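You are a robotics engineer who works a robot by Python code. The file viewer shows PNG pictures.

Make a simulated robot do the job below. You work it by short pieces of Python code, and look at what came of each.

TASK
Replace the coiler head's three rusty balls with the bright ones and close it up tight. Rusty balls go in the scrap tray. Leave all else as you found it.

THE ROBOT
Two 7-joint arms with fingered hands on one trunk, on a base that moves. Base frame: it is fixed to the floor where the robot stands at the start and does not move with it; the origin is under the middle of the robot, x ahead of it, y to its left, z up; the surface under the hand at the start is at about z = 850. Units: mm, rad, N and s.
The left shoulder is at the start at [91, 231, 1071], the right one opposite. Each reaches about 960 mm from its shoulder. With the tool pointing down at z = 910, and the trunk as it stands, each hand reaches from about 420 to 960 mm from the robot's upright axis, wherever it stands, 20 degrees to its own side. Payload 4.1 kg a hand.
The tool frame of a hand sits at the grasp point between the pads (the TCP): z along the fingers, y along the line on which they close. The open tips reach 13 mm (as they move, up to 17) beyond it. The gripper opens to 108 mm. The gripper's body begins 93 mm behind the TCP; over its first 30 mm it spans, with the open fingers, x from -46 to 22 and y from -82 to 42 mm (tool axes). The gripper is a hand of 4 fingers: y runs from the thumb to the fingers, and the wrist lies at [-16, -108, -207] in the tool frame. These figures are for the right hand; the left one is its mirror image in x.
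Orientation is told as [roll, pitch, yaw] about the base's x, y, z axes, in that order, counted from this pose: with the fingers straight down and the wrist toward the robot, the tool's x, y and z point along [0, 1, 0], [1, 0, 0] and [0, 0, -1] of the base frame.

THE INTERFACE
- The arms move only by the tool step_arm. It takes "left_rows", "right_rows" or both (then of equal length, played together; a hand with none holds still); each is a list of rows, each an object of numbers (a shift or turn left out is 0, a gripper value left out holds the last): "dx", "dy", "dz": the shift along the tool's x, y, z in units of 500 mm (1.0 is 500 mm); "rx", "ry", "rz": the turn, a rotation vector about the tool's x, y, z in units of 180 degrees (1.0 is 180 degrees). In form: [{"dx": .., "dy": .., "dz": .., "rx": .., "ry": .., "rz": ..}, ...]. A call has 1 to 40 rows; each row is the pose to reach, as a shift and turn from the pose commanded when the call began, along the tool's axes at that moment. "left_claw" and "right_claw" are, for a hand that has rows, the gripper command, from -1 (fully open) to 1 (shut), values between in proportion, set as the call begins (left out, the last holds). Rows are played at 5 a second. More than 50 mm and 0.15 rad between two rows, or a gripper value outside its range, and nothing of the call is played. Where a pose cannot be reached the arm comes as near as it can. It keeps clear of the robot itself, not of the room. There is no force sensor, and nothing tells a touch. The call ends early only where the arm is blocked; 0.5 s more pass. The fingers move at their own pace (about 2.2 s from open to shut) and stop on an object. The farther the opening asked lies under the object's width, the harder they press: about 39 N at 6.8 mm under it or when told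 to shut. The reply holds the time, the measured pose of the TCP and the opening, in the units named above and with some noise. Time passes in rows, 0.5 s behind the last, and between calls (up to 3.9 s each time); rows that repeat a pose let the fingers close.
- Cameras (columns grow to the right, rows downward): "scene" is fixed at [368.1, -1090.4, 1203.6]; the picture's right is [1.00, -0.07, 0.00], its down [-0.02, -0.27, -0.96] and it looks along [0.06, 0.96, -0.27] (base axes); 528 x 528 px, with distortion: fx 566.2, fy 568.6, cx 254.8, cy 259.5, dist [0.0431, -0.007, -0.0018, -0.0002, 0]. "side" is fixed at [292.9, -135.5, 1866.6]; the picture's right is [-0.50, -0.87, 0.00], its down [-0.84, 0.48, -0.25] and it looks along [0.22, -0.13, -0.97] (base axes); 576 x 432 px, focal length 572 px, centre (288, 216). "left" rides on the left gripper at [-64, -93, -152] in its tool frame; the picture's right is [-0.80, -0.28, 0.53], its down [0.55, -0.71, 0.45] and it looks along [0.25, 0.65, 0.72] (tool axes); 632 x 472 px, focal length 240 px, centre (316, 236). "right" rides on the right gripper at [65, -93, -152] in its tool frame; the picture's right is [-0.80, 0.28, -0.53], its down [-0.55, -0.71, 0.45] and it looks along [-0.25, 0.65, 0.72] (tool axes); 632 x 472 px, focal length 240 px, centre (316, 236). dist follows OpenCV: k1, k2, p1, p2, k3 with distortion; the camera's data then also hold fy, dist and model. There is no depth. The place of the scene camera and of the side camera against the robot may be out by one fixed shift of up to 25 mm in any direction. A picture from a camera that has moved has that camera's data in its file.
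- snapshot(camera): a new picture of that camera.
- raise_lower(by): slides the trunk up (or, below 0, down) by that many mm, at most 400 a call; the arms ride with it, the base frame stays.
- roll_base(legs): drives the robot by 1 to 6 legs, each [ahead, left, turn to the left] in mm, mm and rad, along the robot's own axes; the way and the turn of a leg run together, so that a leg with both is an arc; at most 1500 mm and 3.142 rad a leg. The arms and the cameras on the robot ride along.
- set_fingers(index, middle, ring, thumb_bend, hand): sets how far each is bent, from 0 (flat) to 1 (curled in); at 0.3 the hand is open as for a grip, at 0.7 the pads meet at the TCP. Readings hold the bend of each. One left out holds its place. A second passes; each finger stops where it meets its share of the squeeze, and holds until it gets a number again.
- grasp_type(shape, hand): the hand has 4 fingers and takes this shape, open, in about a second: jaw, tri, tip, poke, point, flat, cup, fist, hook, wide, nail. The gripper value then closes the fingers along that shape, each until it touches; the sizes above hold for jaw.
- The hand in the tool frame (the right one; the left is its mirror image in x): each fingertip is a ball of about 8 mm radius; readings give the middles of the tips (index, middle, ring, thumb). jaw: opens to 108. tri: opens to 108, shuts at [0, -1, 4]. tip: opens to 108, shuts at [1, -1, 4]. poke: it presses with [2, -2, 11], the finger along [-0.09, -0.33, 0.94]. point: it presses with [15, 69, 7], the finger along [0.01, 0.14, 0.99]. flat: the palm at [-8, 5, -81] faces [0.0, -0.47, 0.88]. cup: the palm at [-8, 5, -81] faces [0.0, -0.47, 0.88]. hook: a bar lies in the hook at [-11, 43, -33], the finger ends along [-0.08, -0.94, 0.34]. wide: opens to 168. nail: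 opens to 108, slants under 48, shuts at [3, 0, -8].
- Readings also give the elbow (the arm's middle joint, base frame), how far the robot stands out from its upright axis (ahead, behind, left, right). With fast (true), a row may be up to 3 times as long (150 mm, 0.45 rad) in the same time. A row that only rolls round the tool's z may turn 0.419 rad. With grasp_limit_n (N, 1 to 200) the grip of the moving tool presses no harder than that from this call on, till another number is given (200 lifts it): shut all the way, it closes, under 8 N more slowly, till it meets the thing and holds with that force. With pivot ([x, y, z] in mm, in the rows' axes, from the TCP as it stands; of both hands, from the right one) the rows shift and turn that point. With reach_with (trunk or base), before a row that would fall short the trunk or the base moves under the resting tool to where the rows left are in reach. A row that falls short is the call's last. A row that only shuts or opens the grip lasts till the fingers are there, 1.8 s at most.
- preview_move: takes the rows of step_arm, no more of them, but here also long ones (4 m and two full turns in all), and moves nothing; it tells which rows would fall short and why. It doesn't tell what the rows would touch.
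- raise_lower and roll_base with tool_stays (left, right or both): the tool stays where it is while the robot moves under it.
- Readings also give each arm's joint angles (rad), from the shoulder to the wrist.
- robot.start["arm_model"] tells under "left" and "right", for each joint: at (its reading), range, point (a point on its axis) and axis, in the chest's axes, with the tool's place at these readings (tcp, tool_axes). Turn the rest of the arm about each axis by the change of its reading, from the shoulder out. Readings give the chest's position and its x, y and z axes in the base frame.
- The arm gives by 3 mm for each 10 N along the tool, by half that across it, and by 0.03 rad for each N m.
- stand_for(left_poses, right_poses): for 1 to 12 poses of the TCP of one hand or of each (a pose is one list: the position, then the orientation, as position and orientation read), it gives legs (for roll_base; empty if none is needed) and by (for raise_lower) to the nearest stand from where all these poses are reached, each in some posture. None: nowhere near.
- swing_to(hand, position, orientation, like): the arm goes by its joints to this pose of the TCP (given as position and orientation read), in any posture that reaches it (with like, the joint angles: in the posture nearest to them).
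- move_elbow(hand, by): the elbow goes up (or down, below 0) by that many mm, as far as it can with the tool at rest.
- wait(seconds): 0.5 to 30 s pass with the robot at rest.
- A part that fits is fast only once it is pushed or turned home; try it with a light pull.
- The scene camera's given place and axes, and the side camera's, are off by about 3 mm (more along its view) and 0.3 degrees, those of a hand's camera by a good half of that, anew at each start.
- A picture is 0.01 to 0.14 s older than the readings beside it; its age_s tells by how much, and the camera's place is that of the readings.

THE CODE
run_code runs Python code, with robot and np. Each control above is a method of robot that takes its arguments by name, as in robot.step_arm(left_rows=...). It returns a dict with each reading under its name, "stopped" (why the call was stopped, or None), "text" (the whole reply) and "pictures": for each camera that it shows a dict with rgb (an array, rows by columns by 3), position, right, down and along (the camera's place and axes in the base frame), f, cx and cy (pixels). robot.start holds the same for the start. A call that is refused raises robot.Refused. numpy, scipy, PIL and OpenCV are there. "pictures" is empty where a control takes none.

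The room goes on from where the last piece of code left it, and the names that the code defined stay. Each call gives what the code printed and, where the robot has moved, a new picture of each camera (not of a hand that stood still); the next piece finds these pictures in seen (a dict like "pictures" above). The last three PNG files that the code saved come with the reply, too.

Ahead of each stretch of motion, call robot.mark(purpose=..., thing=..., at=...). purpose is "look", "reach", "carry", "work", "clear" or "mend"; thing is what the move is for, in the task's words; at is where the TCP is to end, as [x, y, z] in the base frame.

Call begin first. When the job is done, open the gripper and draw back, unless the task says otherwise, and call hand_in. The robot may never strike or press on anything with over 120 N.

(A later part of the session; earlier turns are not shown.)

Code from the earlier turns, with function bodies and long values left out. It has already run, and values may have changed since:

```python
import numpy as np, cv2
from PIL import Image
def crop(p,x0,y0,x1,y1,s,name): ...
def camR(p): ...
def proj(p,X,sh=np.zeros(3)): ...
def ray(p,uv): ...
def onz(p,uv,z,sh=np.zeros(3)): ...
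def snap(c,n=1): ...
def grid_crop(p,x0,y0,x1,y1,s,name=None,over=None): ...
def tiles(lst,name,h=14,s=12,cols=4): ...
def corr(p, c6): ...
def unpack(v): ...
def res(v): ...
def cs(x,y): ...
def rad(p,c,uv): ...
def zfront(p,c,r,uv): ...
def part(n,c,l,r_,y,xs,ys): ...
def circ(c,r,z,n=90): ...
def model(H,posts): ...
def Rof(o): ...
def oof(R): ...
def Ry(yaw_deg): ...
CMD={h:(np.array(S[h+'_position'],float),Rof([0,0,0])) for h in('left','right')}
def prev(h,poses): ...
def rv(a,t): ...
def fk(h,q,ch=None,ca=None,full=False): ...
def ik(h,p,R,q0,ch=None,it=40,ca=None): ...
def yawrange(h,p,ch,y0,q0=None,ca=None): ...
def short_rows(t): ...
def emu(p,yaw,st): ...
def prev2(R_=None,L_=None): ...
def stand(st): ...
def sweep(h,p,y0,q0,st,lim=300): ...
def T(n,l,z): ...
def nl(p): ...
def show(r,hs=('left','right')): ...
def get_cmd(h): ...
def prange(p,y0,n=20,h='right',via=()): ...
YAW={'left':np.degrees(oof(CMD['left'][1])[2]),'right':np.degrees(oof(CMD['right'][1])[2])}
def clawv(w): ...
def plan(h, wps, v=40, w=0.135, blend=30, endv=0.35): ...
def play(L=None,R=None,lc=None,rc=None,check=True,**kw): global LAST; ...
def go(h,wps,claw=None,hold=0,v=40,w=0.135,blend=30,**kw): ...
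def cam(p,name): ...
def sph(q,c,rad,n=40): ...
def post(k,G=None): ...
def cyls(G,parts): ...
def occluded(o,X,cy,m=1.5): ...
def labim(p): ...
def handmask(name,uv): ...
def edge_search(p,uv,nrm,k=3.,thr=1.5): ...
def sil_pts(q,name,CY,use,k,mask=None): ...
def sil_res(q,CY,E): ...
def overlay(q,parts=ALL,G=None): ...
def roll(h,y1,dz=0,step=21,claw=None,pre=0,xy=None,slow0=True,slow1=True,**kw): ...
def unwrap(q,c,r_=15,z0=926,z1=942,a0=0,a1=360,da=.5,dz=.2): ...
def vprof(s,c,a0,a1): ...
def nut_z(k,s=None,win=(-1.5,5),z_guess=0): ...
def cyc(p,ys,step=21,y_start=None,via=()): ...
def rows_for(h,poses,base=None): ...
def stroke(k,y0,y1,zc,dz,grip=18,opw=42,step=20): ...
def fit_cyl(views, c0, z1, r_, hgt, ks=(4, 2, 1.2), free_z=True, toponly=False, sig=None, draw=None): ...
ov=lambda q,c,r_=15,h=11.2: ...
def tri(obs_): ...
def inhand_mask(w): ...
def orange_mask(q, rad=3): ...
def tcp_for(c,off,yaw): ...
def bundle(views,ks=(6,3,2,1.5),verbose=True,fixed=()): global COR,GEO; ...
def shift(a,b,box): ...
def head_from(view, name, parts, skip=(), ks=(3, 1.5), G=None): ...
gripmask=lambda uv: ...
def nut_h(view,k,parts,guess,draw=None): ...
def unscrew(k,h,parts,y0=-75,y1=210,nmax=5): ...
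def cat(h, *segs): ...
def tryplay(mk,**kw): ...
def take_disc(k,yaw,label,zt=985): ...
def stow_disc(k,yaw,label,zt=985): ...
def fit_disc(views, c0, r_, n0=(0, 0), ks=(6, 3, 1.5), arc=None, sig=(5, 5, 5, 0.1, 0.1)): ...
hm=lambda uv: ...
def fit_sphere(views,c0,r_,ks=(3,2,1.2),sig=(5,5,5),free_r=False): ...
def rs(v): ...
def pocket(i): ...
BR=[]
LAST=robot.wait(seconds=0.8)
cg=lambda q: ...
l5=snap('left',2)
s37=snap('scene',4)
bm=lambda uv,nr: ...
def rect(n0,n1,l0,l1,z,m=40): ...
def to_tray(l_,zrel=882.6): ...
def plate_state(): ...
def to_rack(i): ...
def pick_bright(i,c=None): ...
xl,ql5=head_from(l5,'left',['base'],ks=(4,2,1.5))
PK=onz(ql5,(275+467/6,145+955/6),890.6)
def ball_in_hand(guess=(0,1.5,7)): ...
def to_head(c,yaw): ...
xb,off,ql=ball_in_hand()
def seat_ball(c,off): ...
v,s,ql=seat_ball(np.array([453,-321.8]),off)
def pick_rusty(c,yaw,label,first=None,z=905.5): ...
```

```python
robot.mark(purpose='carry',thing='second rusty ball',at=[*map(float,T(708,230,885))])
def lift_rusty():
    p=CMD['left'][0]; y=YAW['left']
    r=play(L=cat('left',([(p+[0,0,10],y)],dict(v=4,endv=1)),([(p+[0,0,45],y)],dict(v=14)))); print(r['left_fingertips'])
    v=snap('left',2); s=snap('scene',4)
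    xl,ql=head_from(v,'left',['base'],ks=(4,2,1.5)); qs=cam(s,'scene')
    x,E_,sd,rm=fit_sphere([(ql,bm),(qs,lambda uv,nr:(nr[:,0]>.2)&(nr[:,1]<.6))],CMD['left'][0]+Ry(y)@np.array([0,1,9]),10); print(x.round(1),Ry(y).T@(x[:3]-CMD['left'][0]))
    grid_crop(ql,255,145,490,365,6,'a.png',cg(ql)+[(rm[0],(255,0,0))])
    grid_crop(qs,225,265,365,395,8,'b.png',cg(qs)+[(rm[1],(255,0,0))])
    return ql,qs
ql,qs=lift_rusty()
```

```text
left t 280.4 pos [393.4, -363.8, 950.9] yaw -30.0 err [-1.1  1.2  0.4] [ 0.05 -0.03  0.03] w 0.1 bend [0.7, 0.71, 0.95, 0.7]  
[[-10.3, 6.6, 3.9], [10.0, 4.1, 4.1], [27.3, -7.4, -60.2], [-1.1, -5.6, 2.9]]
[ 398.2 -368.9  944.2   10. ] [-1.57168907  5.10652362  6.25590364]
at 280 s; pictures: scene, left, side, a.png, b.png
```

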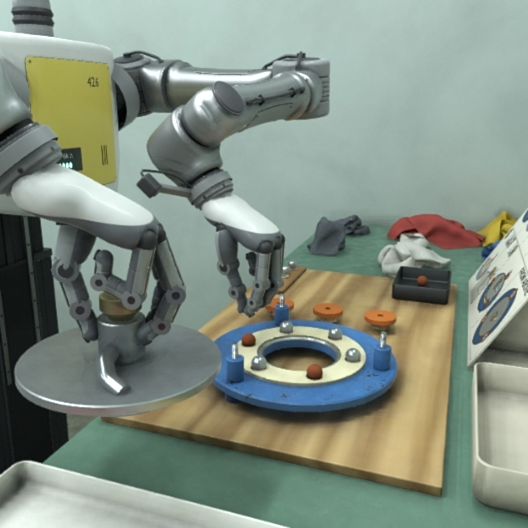

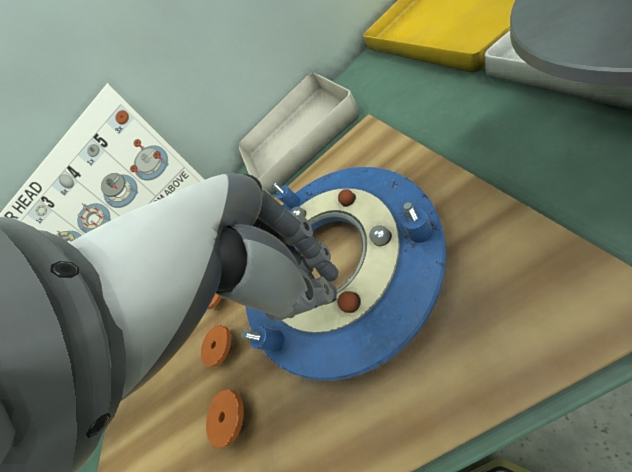

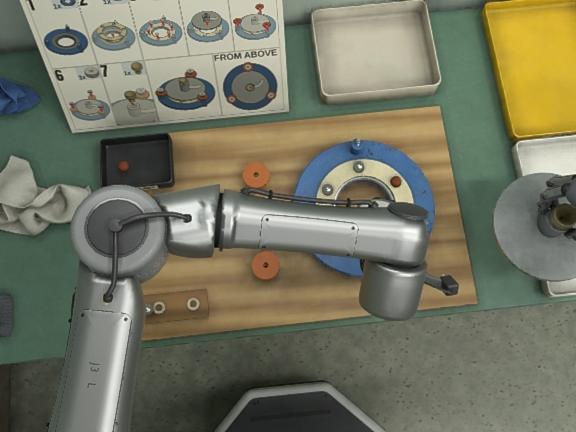

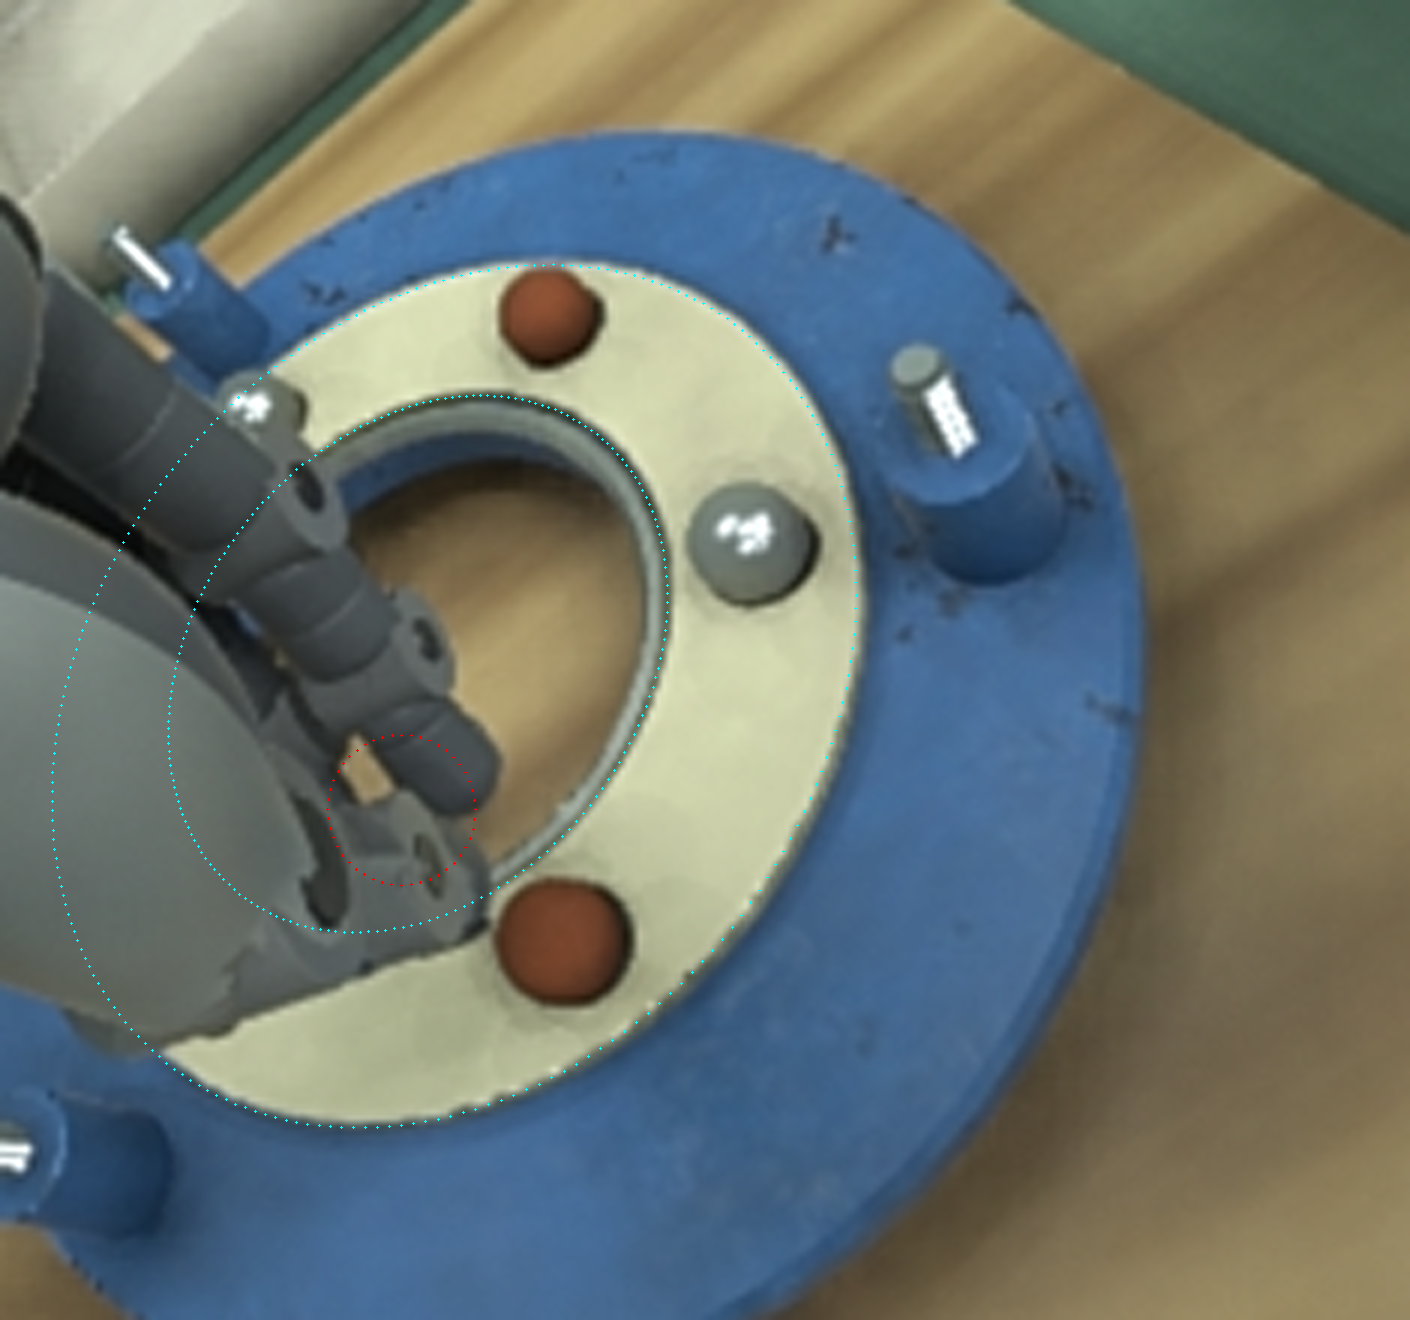

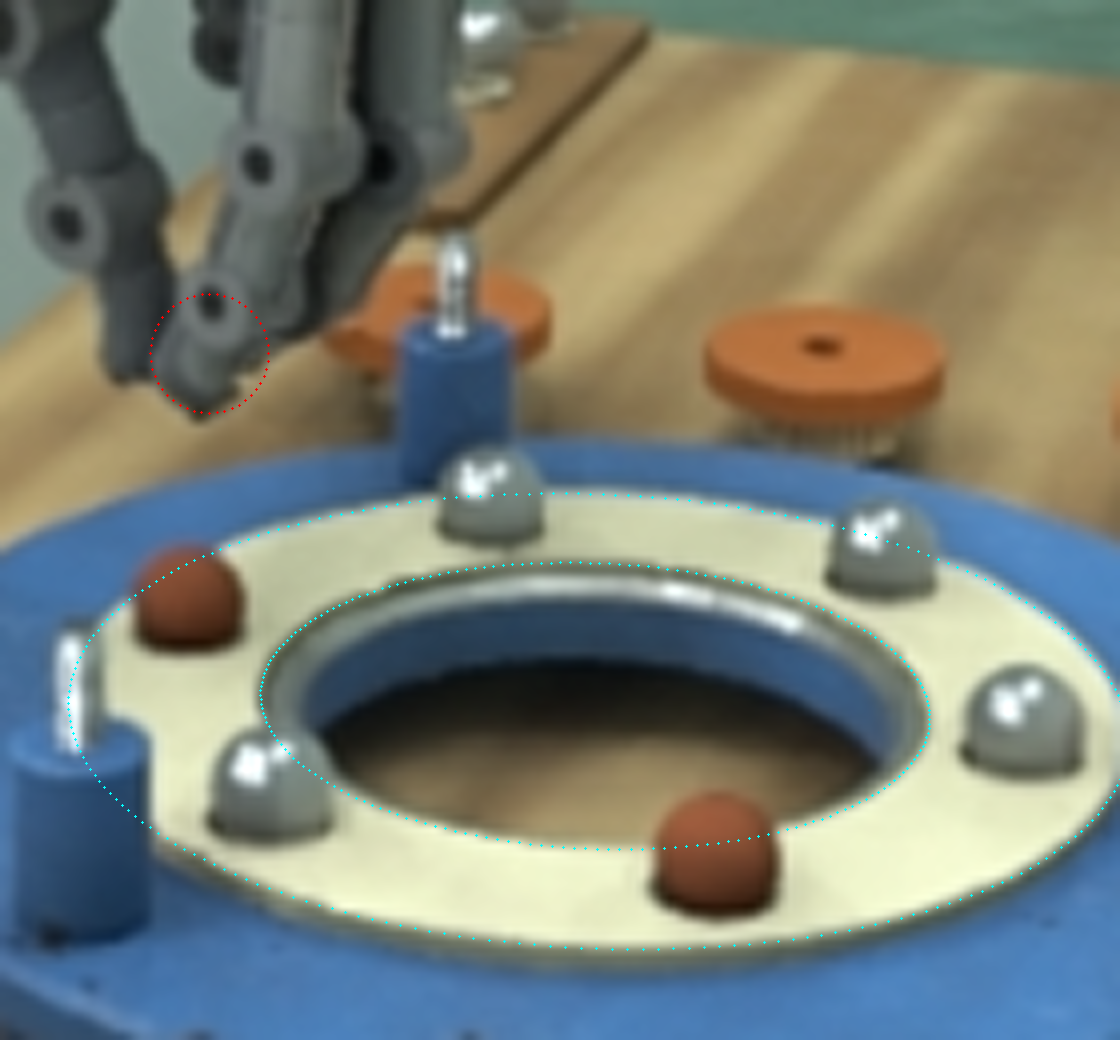

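```python
c2=np.array([395.3,-364.7,895.9])
robot.mark(purpose='mend',thing='second rusty ball',at=[*map(float,c2[:2]),900.])
LAST=robot.grasp_type(shape='nail',hand='left'); show(LAST,['left'])
print(prev('left',[(np.r_[c2[:2],925],Ry(10)),(np.r_[c2[:2],900],Ry(35))]).split('\n')[0])
r=go('left',[(np.r_[tcp_for(c2,[-3,0],35),945],15),(np.r_[tcp_for(c2,[-3,0],35),925],35)],claw=clawv(30),hold=1,w=.145); show(r,['left'])
l7=snap('left',2); s=snap('scene',6); vr=snap('right',3)
xl,ql=head_from(l7,'left',['base'],ks=(4,2,1.5)); qs=cam(s,'scene'); xh,qr=head_from(vr,'right',['base']); print(xl[:3].round(1))
tw=np.array(LAST['left_fingertips'])@Rof(LAST['left_orientation']).T+LAST['left_position']
tp=lambda q:[(proj(q,sph(q,c,7)),(0,255,0)) for c in tw]
grid_crop(qs,210,280,290,360,12,'b.png',tp(qs)); grid_crop(ql,275,235,385,345,8,'a.png',tp(cam(l7,'left'))); grid_crop(qr,70,70,170,160,10,'c.png',tp(qr))
```

```text
t 281.3 stopped None
left [393.5, -363.8, 950.7] [  0.1   0.  -30. ] w 105.2 nail bend [0.31, 0.92, 0.95, 0.3] q [1.587, 0.232, -1.386, 1.669, -2.238, 1.518, -1.449] 
   tips [[-2.2, 59.1, 4.3], [10.0, -6.3, -47.7], [27.3, -7.4, -60.2], [6.6, -57.7, 2.7]] elbow [502.0, -32.6, 1236.8]
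every row is in reach
left t 284.0 pos [392.8, -361.8, 924.4] yaw 35.0 err [-0.8  0.4 -0.6] [0.22 0.08 0.24] w 29.8 bend [0.67, 0.93, 0.95, 0.3]  
t 284.0 stopped None
left [392.8, -361.8, 924.4] [ 0.2 -0.1 35.2] w 29.8 nail bend [0.67, 0.93, 0.95, 0.3] q [1.719, -0.052, -1.574, 1.136, -1.766, 1.813, -0.611] 
   tips [[-1.6, 23.1, -7.2], [9.2, -4.1, -50.7], [27.3, -7.4, -60.2], [0.6, -22.8, -8.7]] elbow [425.3, -120.7, 1247.3]
[-1.   0.7 -0.3]
at 284 s; pictures: scene, left, side, b.png, a.png, c.png
```

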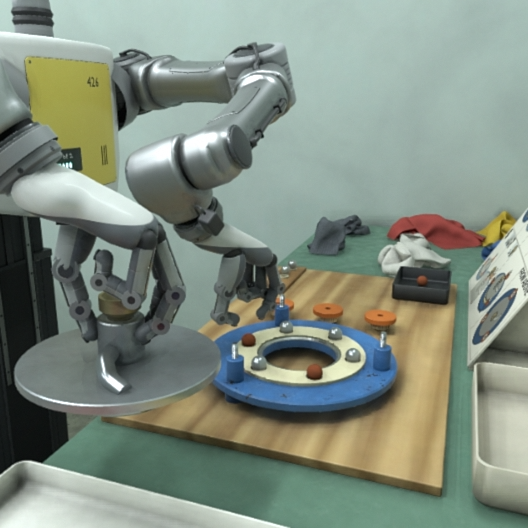

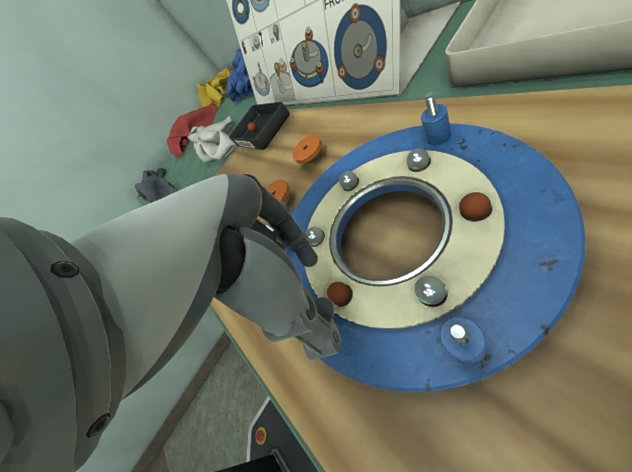

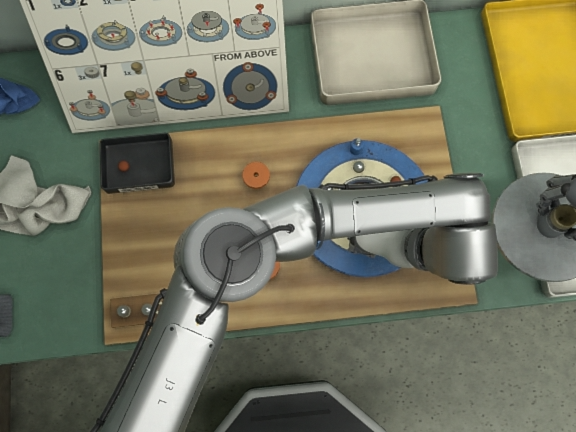

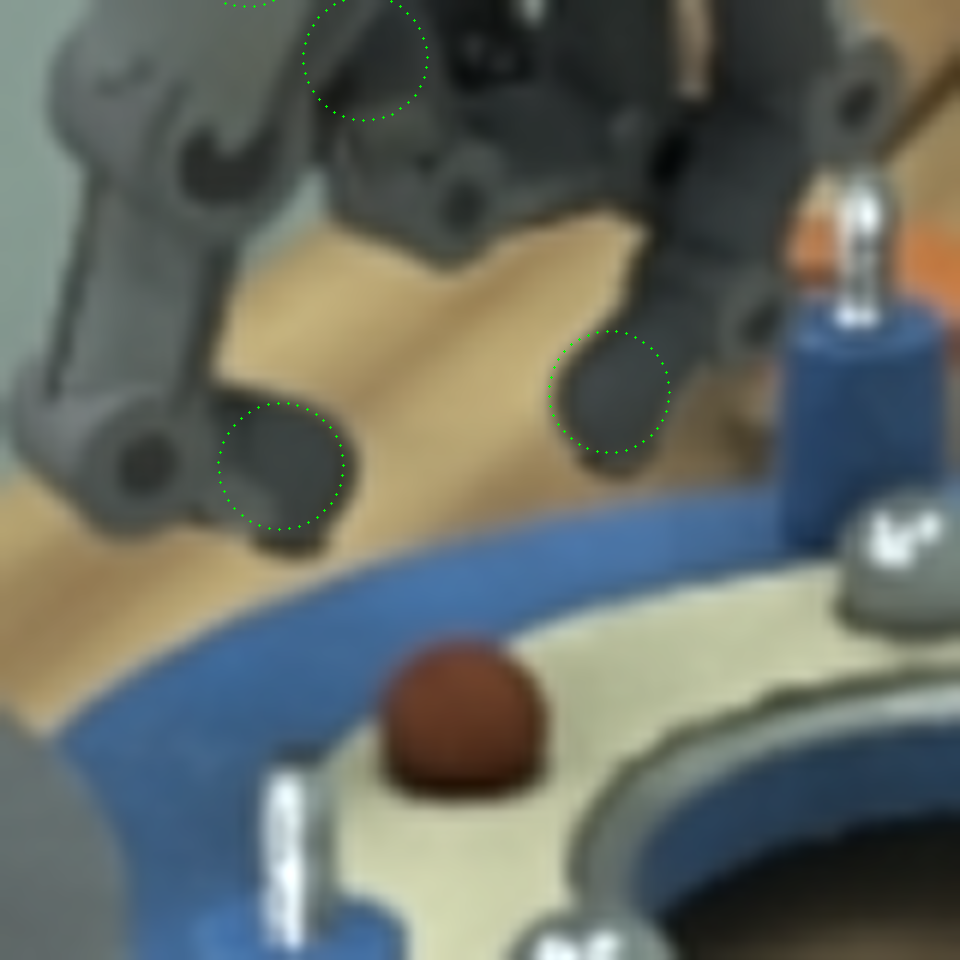

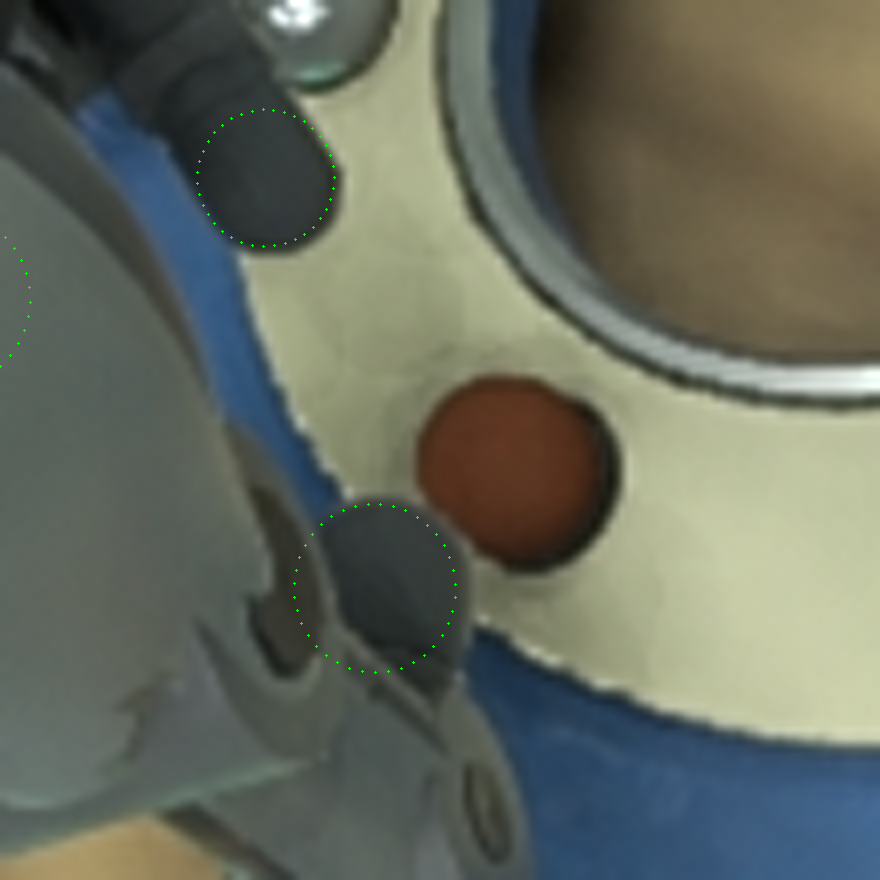

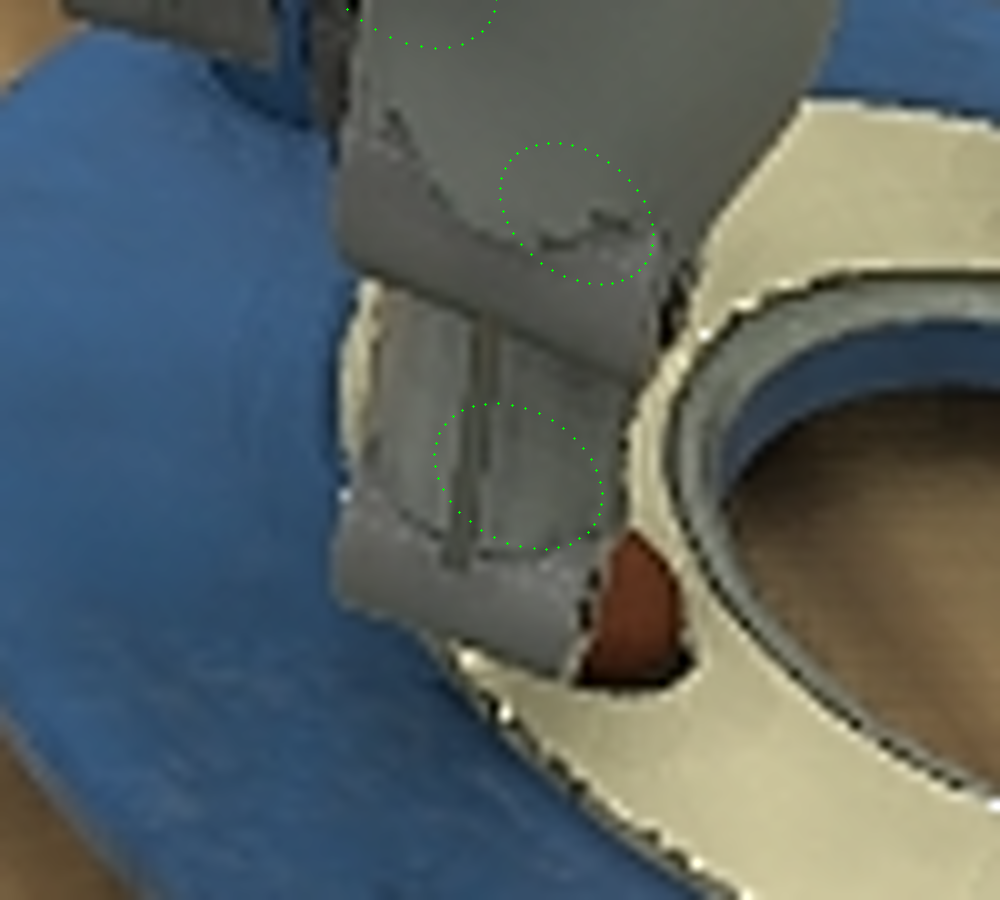

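```python
yw=45; t=tcp_for(c2,[-1.2,0],yw)+[0.2,0]
r=go('left',[(np.r_[t,905],yw),(np.r_[t,892.2],yw)],v=8,blend=5)
l8=snap('left',2); xl,ql=head_from(l8,'left',['base'],ks=(4,2,1.5)); print('head seen',xl[:3].round(1))
x,E_,sd,rm=fit_sphere([(ql,lambda uv,nr:(nr[:,1]>.3)&(nr[:,0]>0))],c2,10,sig=(2,2,.2)); 
tw=np.array(LAST['left_fingertips'])@Rof(LAST['left_orientation']).T+LAST['left_position']-xl[:3]
print(x.round(1),[(Ry(yw).T@(c-x[:3])).round(1) for c in tw[[0,3]]])
s=snap('scene',6); qs=cam(s,'scene')
grid_crop(qs,210,300,290,370,12,'b.png'); grid_crop(ql,275,235,385,345,8,'a.png',[(rm[0],(255,0,0))])
```

```text
left t 285.7 pos [394.2, -361.5, 893.9] yaw 45.0 err [-0.5  2.4  1.7] [ 0.08 -0.24 -0.08] w 30.2 bend [0.67, 0.93, 0.95, 0.3]  
head seen [-0.8  1.7  1.5]
[ 394.9 -363.9  895.8   10. ] [array([-0.7, 23.6, -4.9]), array([  1.1, -22.1,  -5.2])]
at 286 s; pictures: scene, left, side, b.png, a.png
```

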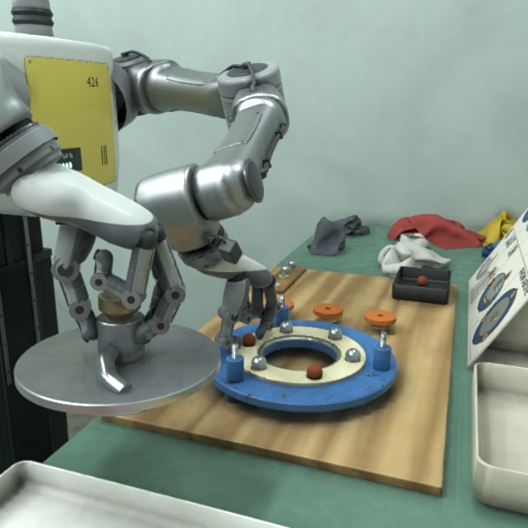

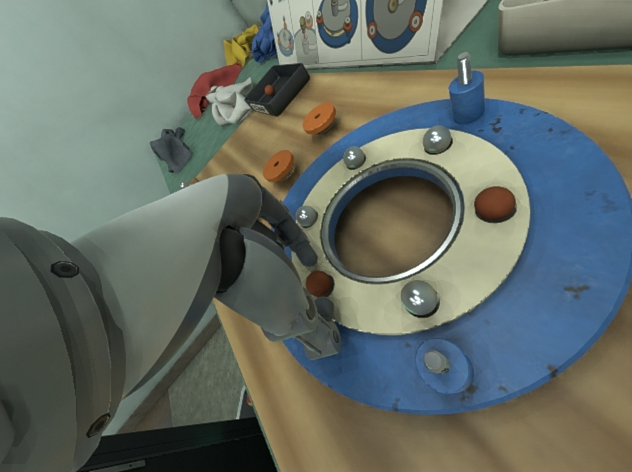

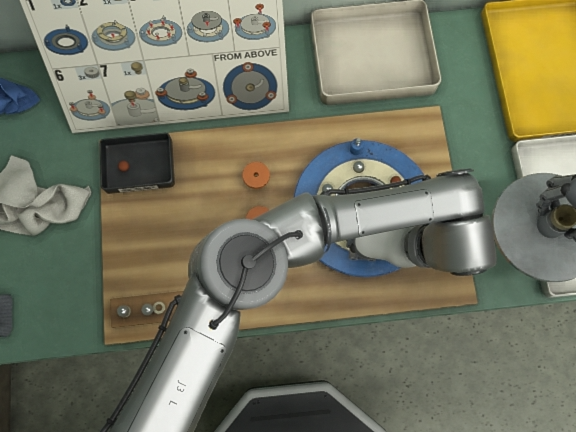

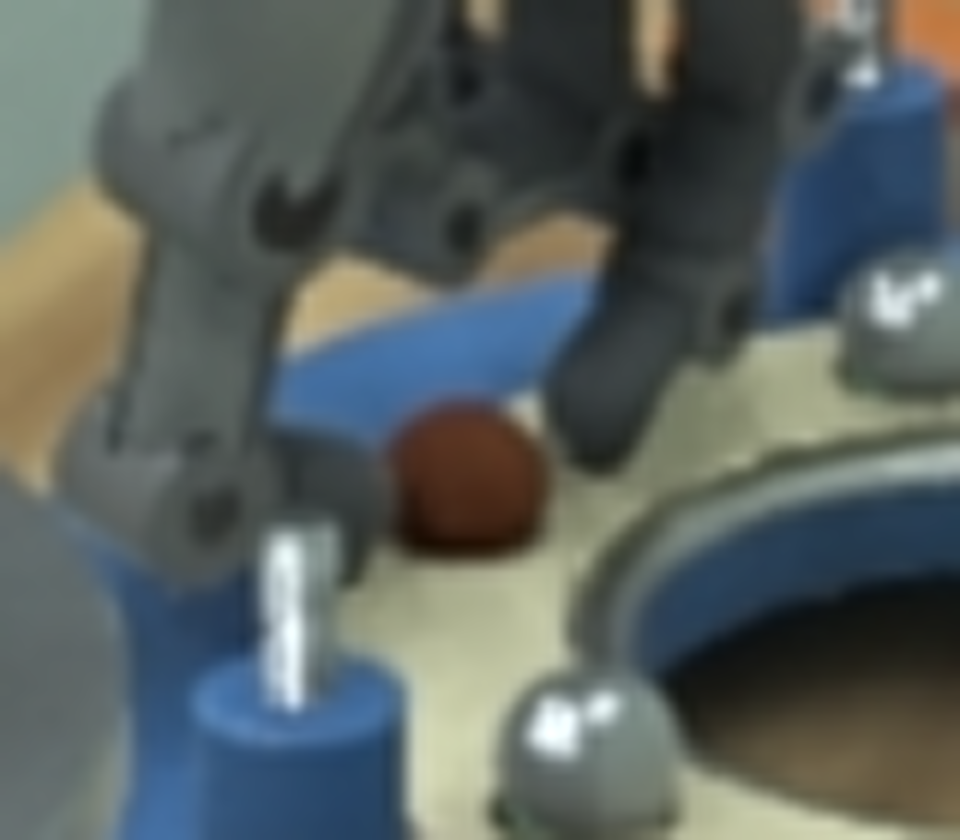

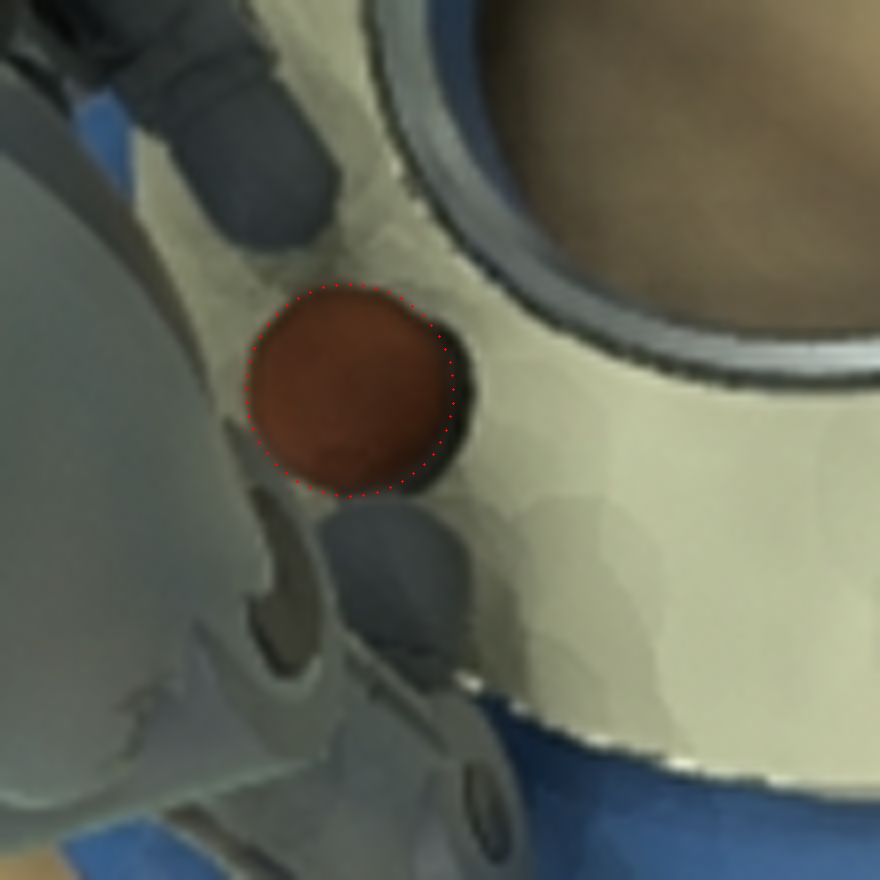

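```python
p=CMD['left'][0]
r=go('left',[(p,yw)],claw=1.0,hold=5,grasp_limit_n=8); print(r['left_fingertips'])
l9=snap('left',1); s=snap('scene',4)
Image.fromarray(np.hstack([grid_crop(l9,275,235,385,345,7),grid_crop(s,215,305,285,375,11)])).save('a.png')
```

```text
left t 288.2 pos [393.2, -364.0, 892.8] yaw 45.0 err [-1.5 -0.1  0.6] [-0.   -0.16 -0.08] w 15.4 bend [0.72, 1.0, 1.0, 0.29]  
[[-2.0, 14.6, -8.0], [8.9, -2.5, -63.4], [26.9, -5.2, -70.4], [-0.9, -16.3, -8.6]]
at 288 s; pictures: scene, left, side, a.png
```

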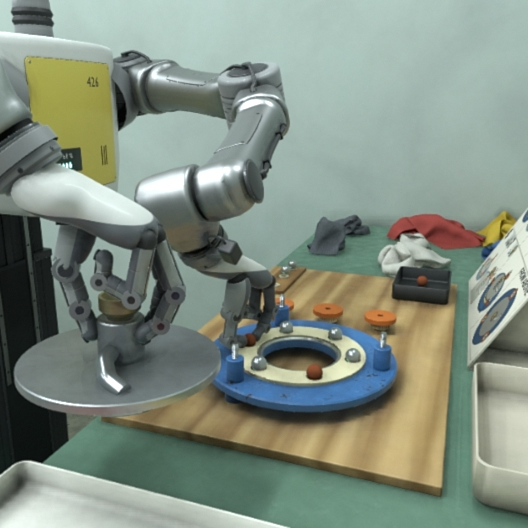

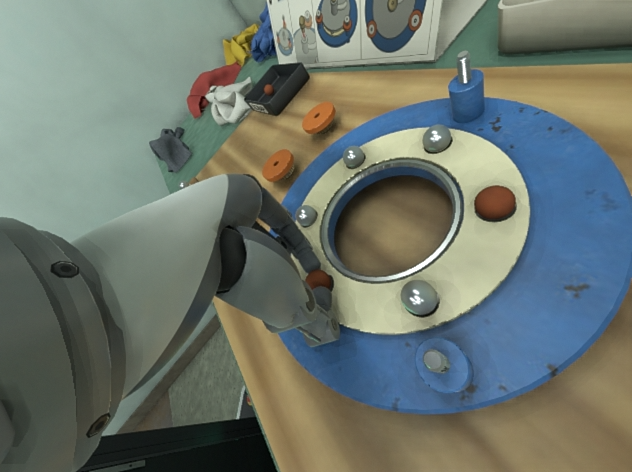

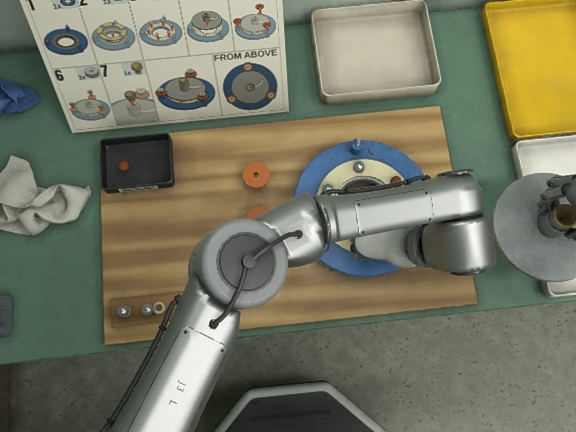

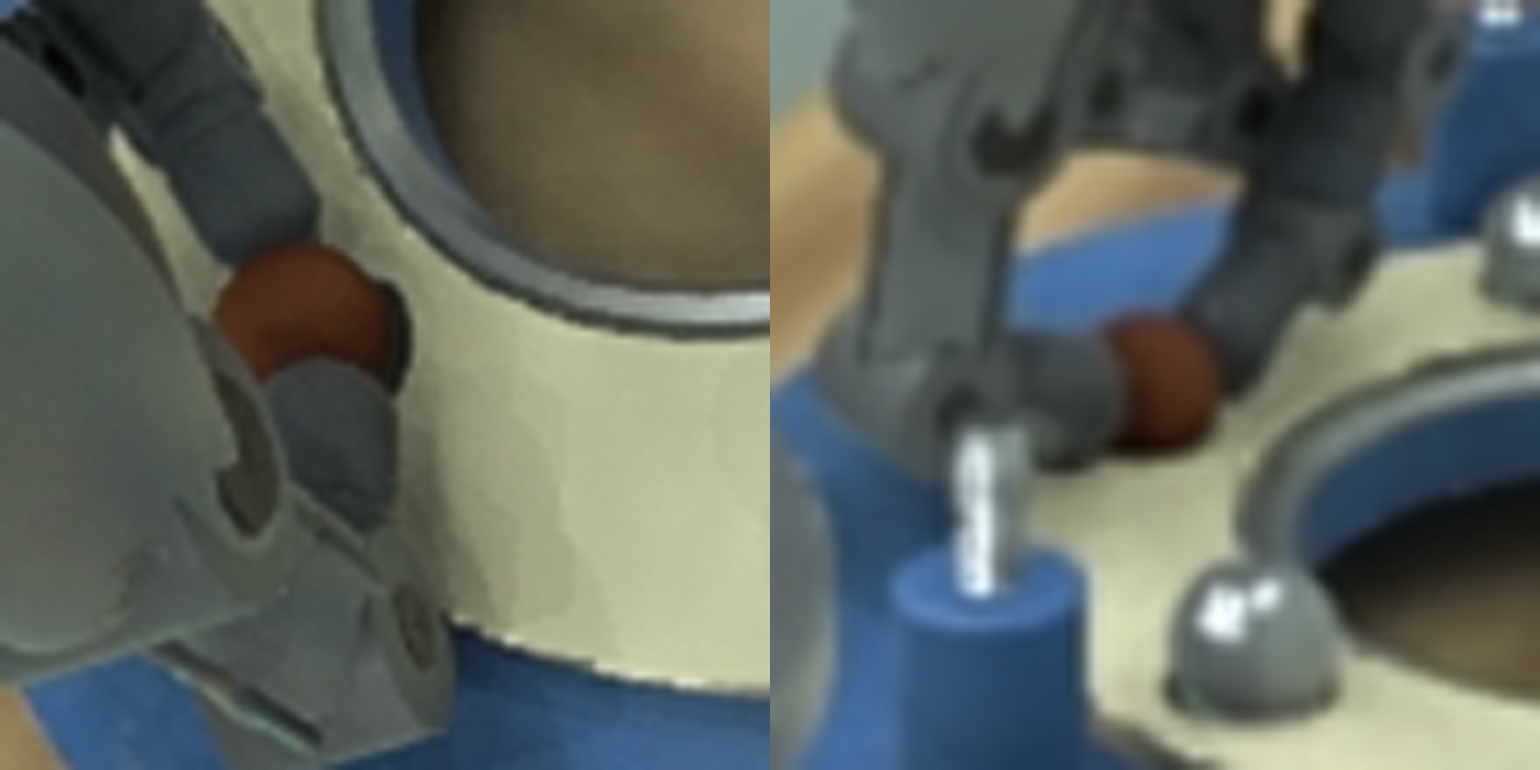

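```python
robot.mark(purpose='carry',thing='second rusty ball',at=[*map(float,T(712,228,872))])
r=play(L=cat('left',([(p+[0,0,12],yw)],dict(v=6,endv=1)),([(p+[0,0,32],yw)],dict(v=10)))); print(r['left_fingertips'])
l10=snap('left',2); s=snap('scene',4)
xl,ql10=head_from(l10,'left',['base'],ks=(4,2,1.5))
Image.fromarray(np.hstack([grid_crop(l10,275,235,385,345,7),grid_crop(s,215,290,285,360,11)])).save('a.png')
```

```text
left t 289.9 pos [394.9, -364.0, 925.2] yaw 45.0 err [ 0.2 -0.1  1. ] [-0.   -0.16 -0.08] w 14.4 bend [0.72, 1.0, 1.0, 0.29]  
[[-2.0, 14.6, -8.0], [8.9, -2.5, -63.4], [26.9, -5.2, -70.4], [-0.9, -16.3, -8.6]]
at 290 s; pictures: scene, left, side, a.png
```

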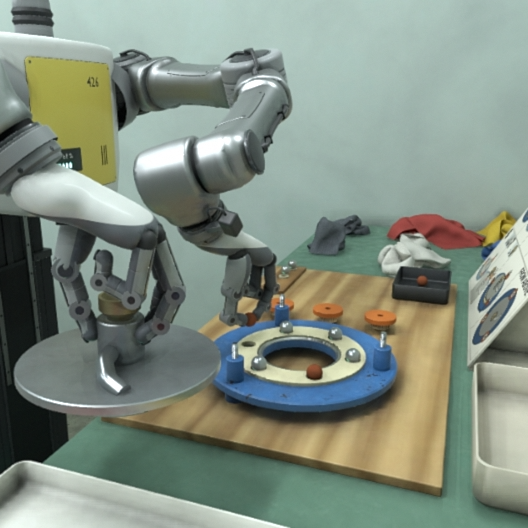

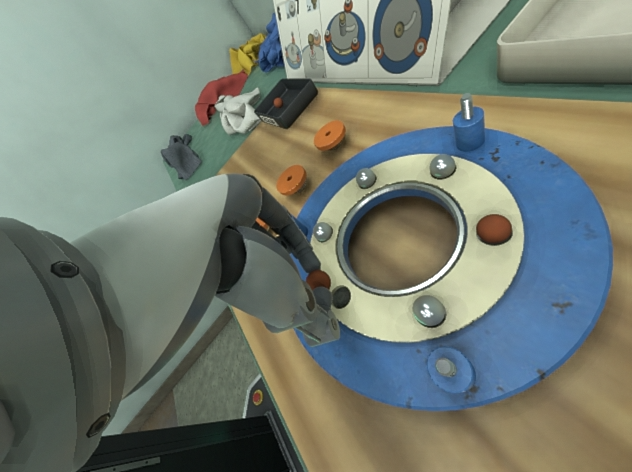

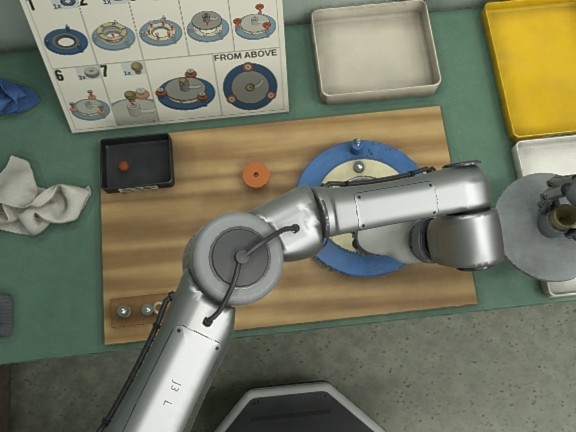

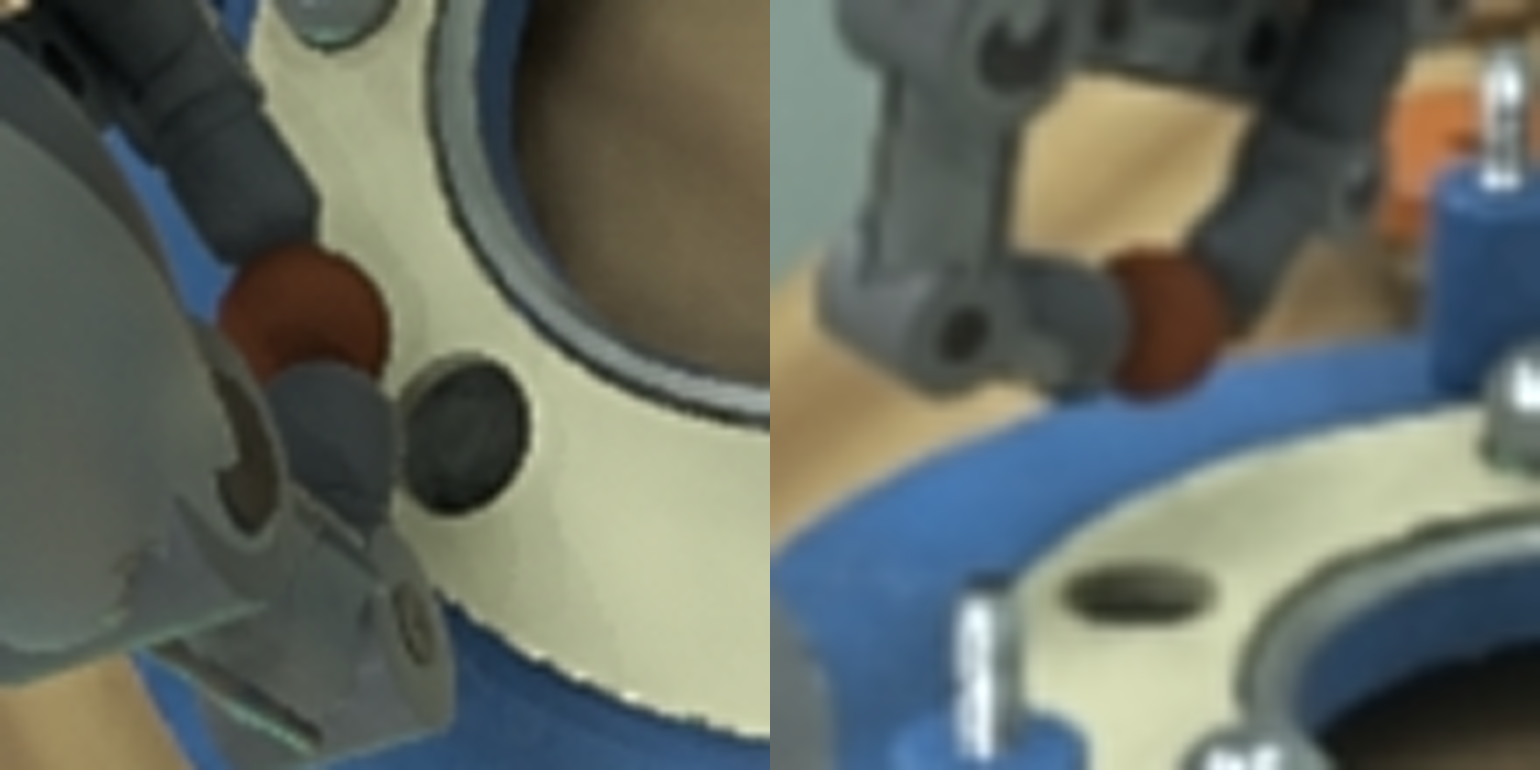

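```python
PK2=onz(ql10,(275+463/7,235+435/7),890.6); print('pocket 2',PK2)
sd=snap('side',6); qd=cam(sd,'side'); qs=cam(s,'scene')
c=tri([(qd,(124,166.3)),(qs,(421.5,280.5)),(ql10,(278,103))])
x,E_,sd_,rm=fit_sphere([(qd,None),(qs,lambda uv,nr:nr[:,1]>.3),(ql10,None)],c,10,ks=(2,1.5)); print(c.round(1),x.round(1),nl(x))
ZF=x[2]-10
t=T(725,224,0)[:2]; p=CMD['left'][0]; zrel=ZF+6.3+1.8; print(zrel)
r=play(L=cat('left',([(np.r_[p[:2],958],yw),(np.r_[t-[25,20],950],yw),(np.r_[t,930],yw),(np.r_[t,895],yw)],dict(v=34,blend=28,endv=.45)),([(np.r_[t,zrel],yw)],dict(v=9))))
a=snap('left',1)
robot.mark(purpose='clear',thing='rusty ball in the scrap tray',at=[*map(float,t),930.])
go('left',[(np.r_[t,zrel],yw)],claw=clawv(26),hold=1)
b=snap('left',1)
Image.fromarray(np.hstack([grid_crop(v,235,195,425,385,4) for v in(a,b)])).save('a.png')
```

```text
pocket 2 [ 394.92586741 -365.51955591  890.6       ]
[750.5 -49.6 875.6] [751.9 -49.3 874.7  10. ] [708.3 257.1]
872.7572076004019
left t 294.6 pos [752.8, -85.3, 872.3] yaw 45.0 err [-1.1  1.  -0.5] [-0.   -0.16 -0.08] w 13.3 bend [0.72, 1.0, 1.0, 0.28]  
left t 296.3 pos [752.8, -85.4, 872.4] yaw 45.0 err [-1.1  0.9 -0.4] [-0.   -0.16 -0.08] w 24.6 bend [0.69, 0.93, 0.95, 0.28]
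at 296 s; pictures: scene, left, side, a.png
```

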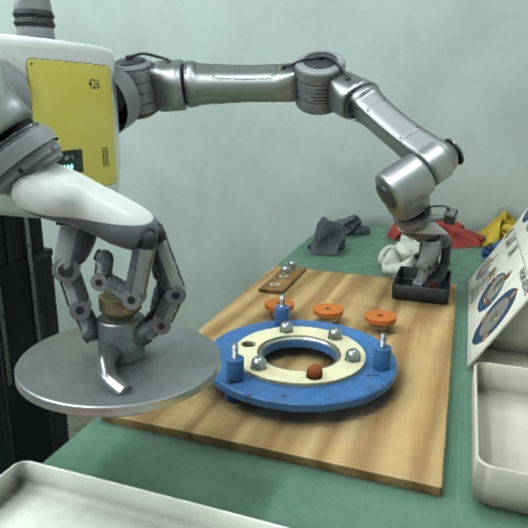

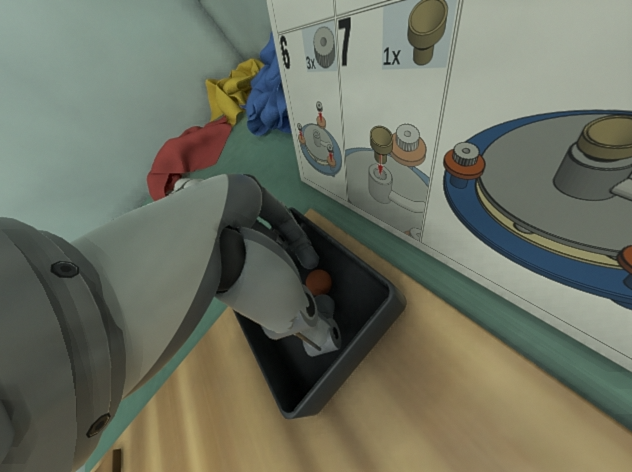

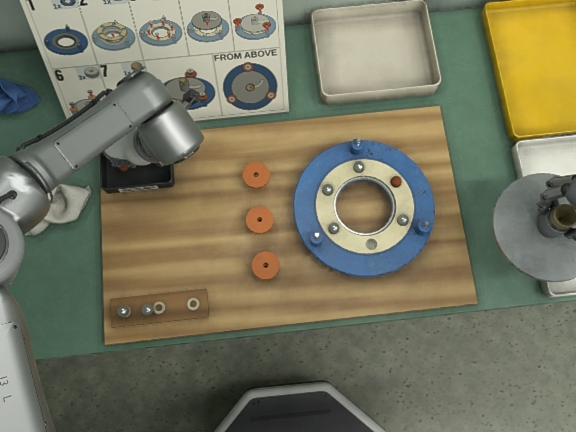

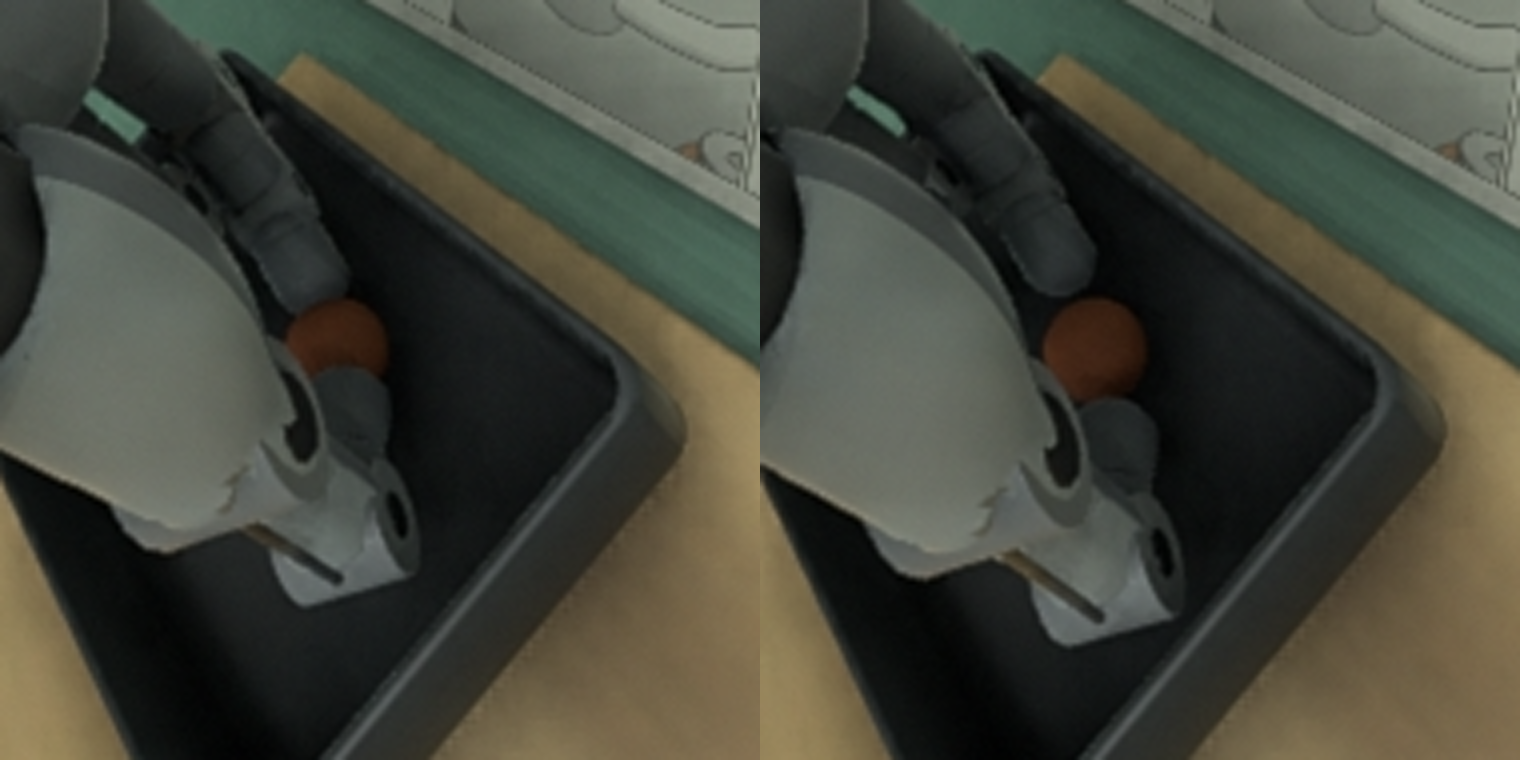

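```python
NOFF=np.array([-1.3,-0.4])
def to_rack_n(i):
    p=CMD['left'][0]; t=tcp_for(BR[i],NOFF,-24); y0=YAW['left']
    robot.mark(purpose='reach',thing='bright ball on the rack',at=[*map(float,t),875.3])
    play(L=cat('left',([(p+[0,0,32],y0)],dict(v=14,endv=1)),([(np.r_[p[:2]-[6,0],935],y0),(np.r_[t,935],-24),(np.r_[t,900],-24)],dict(v=38,blend=28,w=.145,endv=.45))))
    go('left',[(np.r_[t,875.3],-24)],v=10,claw=clawv(31))
    v=snap('left',2); q=cam(v,'left'); x,E_,sd,rm=fit_sphere([(q,lambda uv,nr:(nr[:,1]>.3)&(nr[:,0]>0))],BR[i][:3],10,ks=(4,2,1.2),sig=(5,5,.3)); 
    tw=np.array(LAST['left_fingertips'])@Rof(LAST['left_orientation']).T+LAST['left_position']
    print('ball',x.round(1),[(Ry(-24).T@(c-x[:3])).round(1) for c in tw[[0,3]]])
    grid_crop(q,275,235,385,345,8,'a.png',[(rm[0],(255,0,0))]); return x,v
xb,l11=to_rack_n(0); print('plate',plate_state())
```

```text
left t 299.6 pos [509.9, 68.0, 900.3] yaw -24.0 err [-0.7  0.5  0.3] [-0.08  0.1  -0.06] w 24.6 bend [0.69, 0.93, 0.95, 0.28]  
left t 300.9 pos [510.3, 67.9, 878.3] yaw -24.0 err [-0.3  0.4  3. ] [-0.08  0.1   0.11] w 28.6 bend [0.66, 0.93, 0.95, 0.28]  
ball [509.4  68.4 880.5  10. ] [array([-0.3, 23.6, -5. ]), array([ -1. , -21.7,  -6.2])]
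plate (array([ -2.2,   3.7, -30. ]), array([0.1, 1.2]))
at 301 s; pictures: scene, left, side, a.png
```

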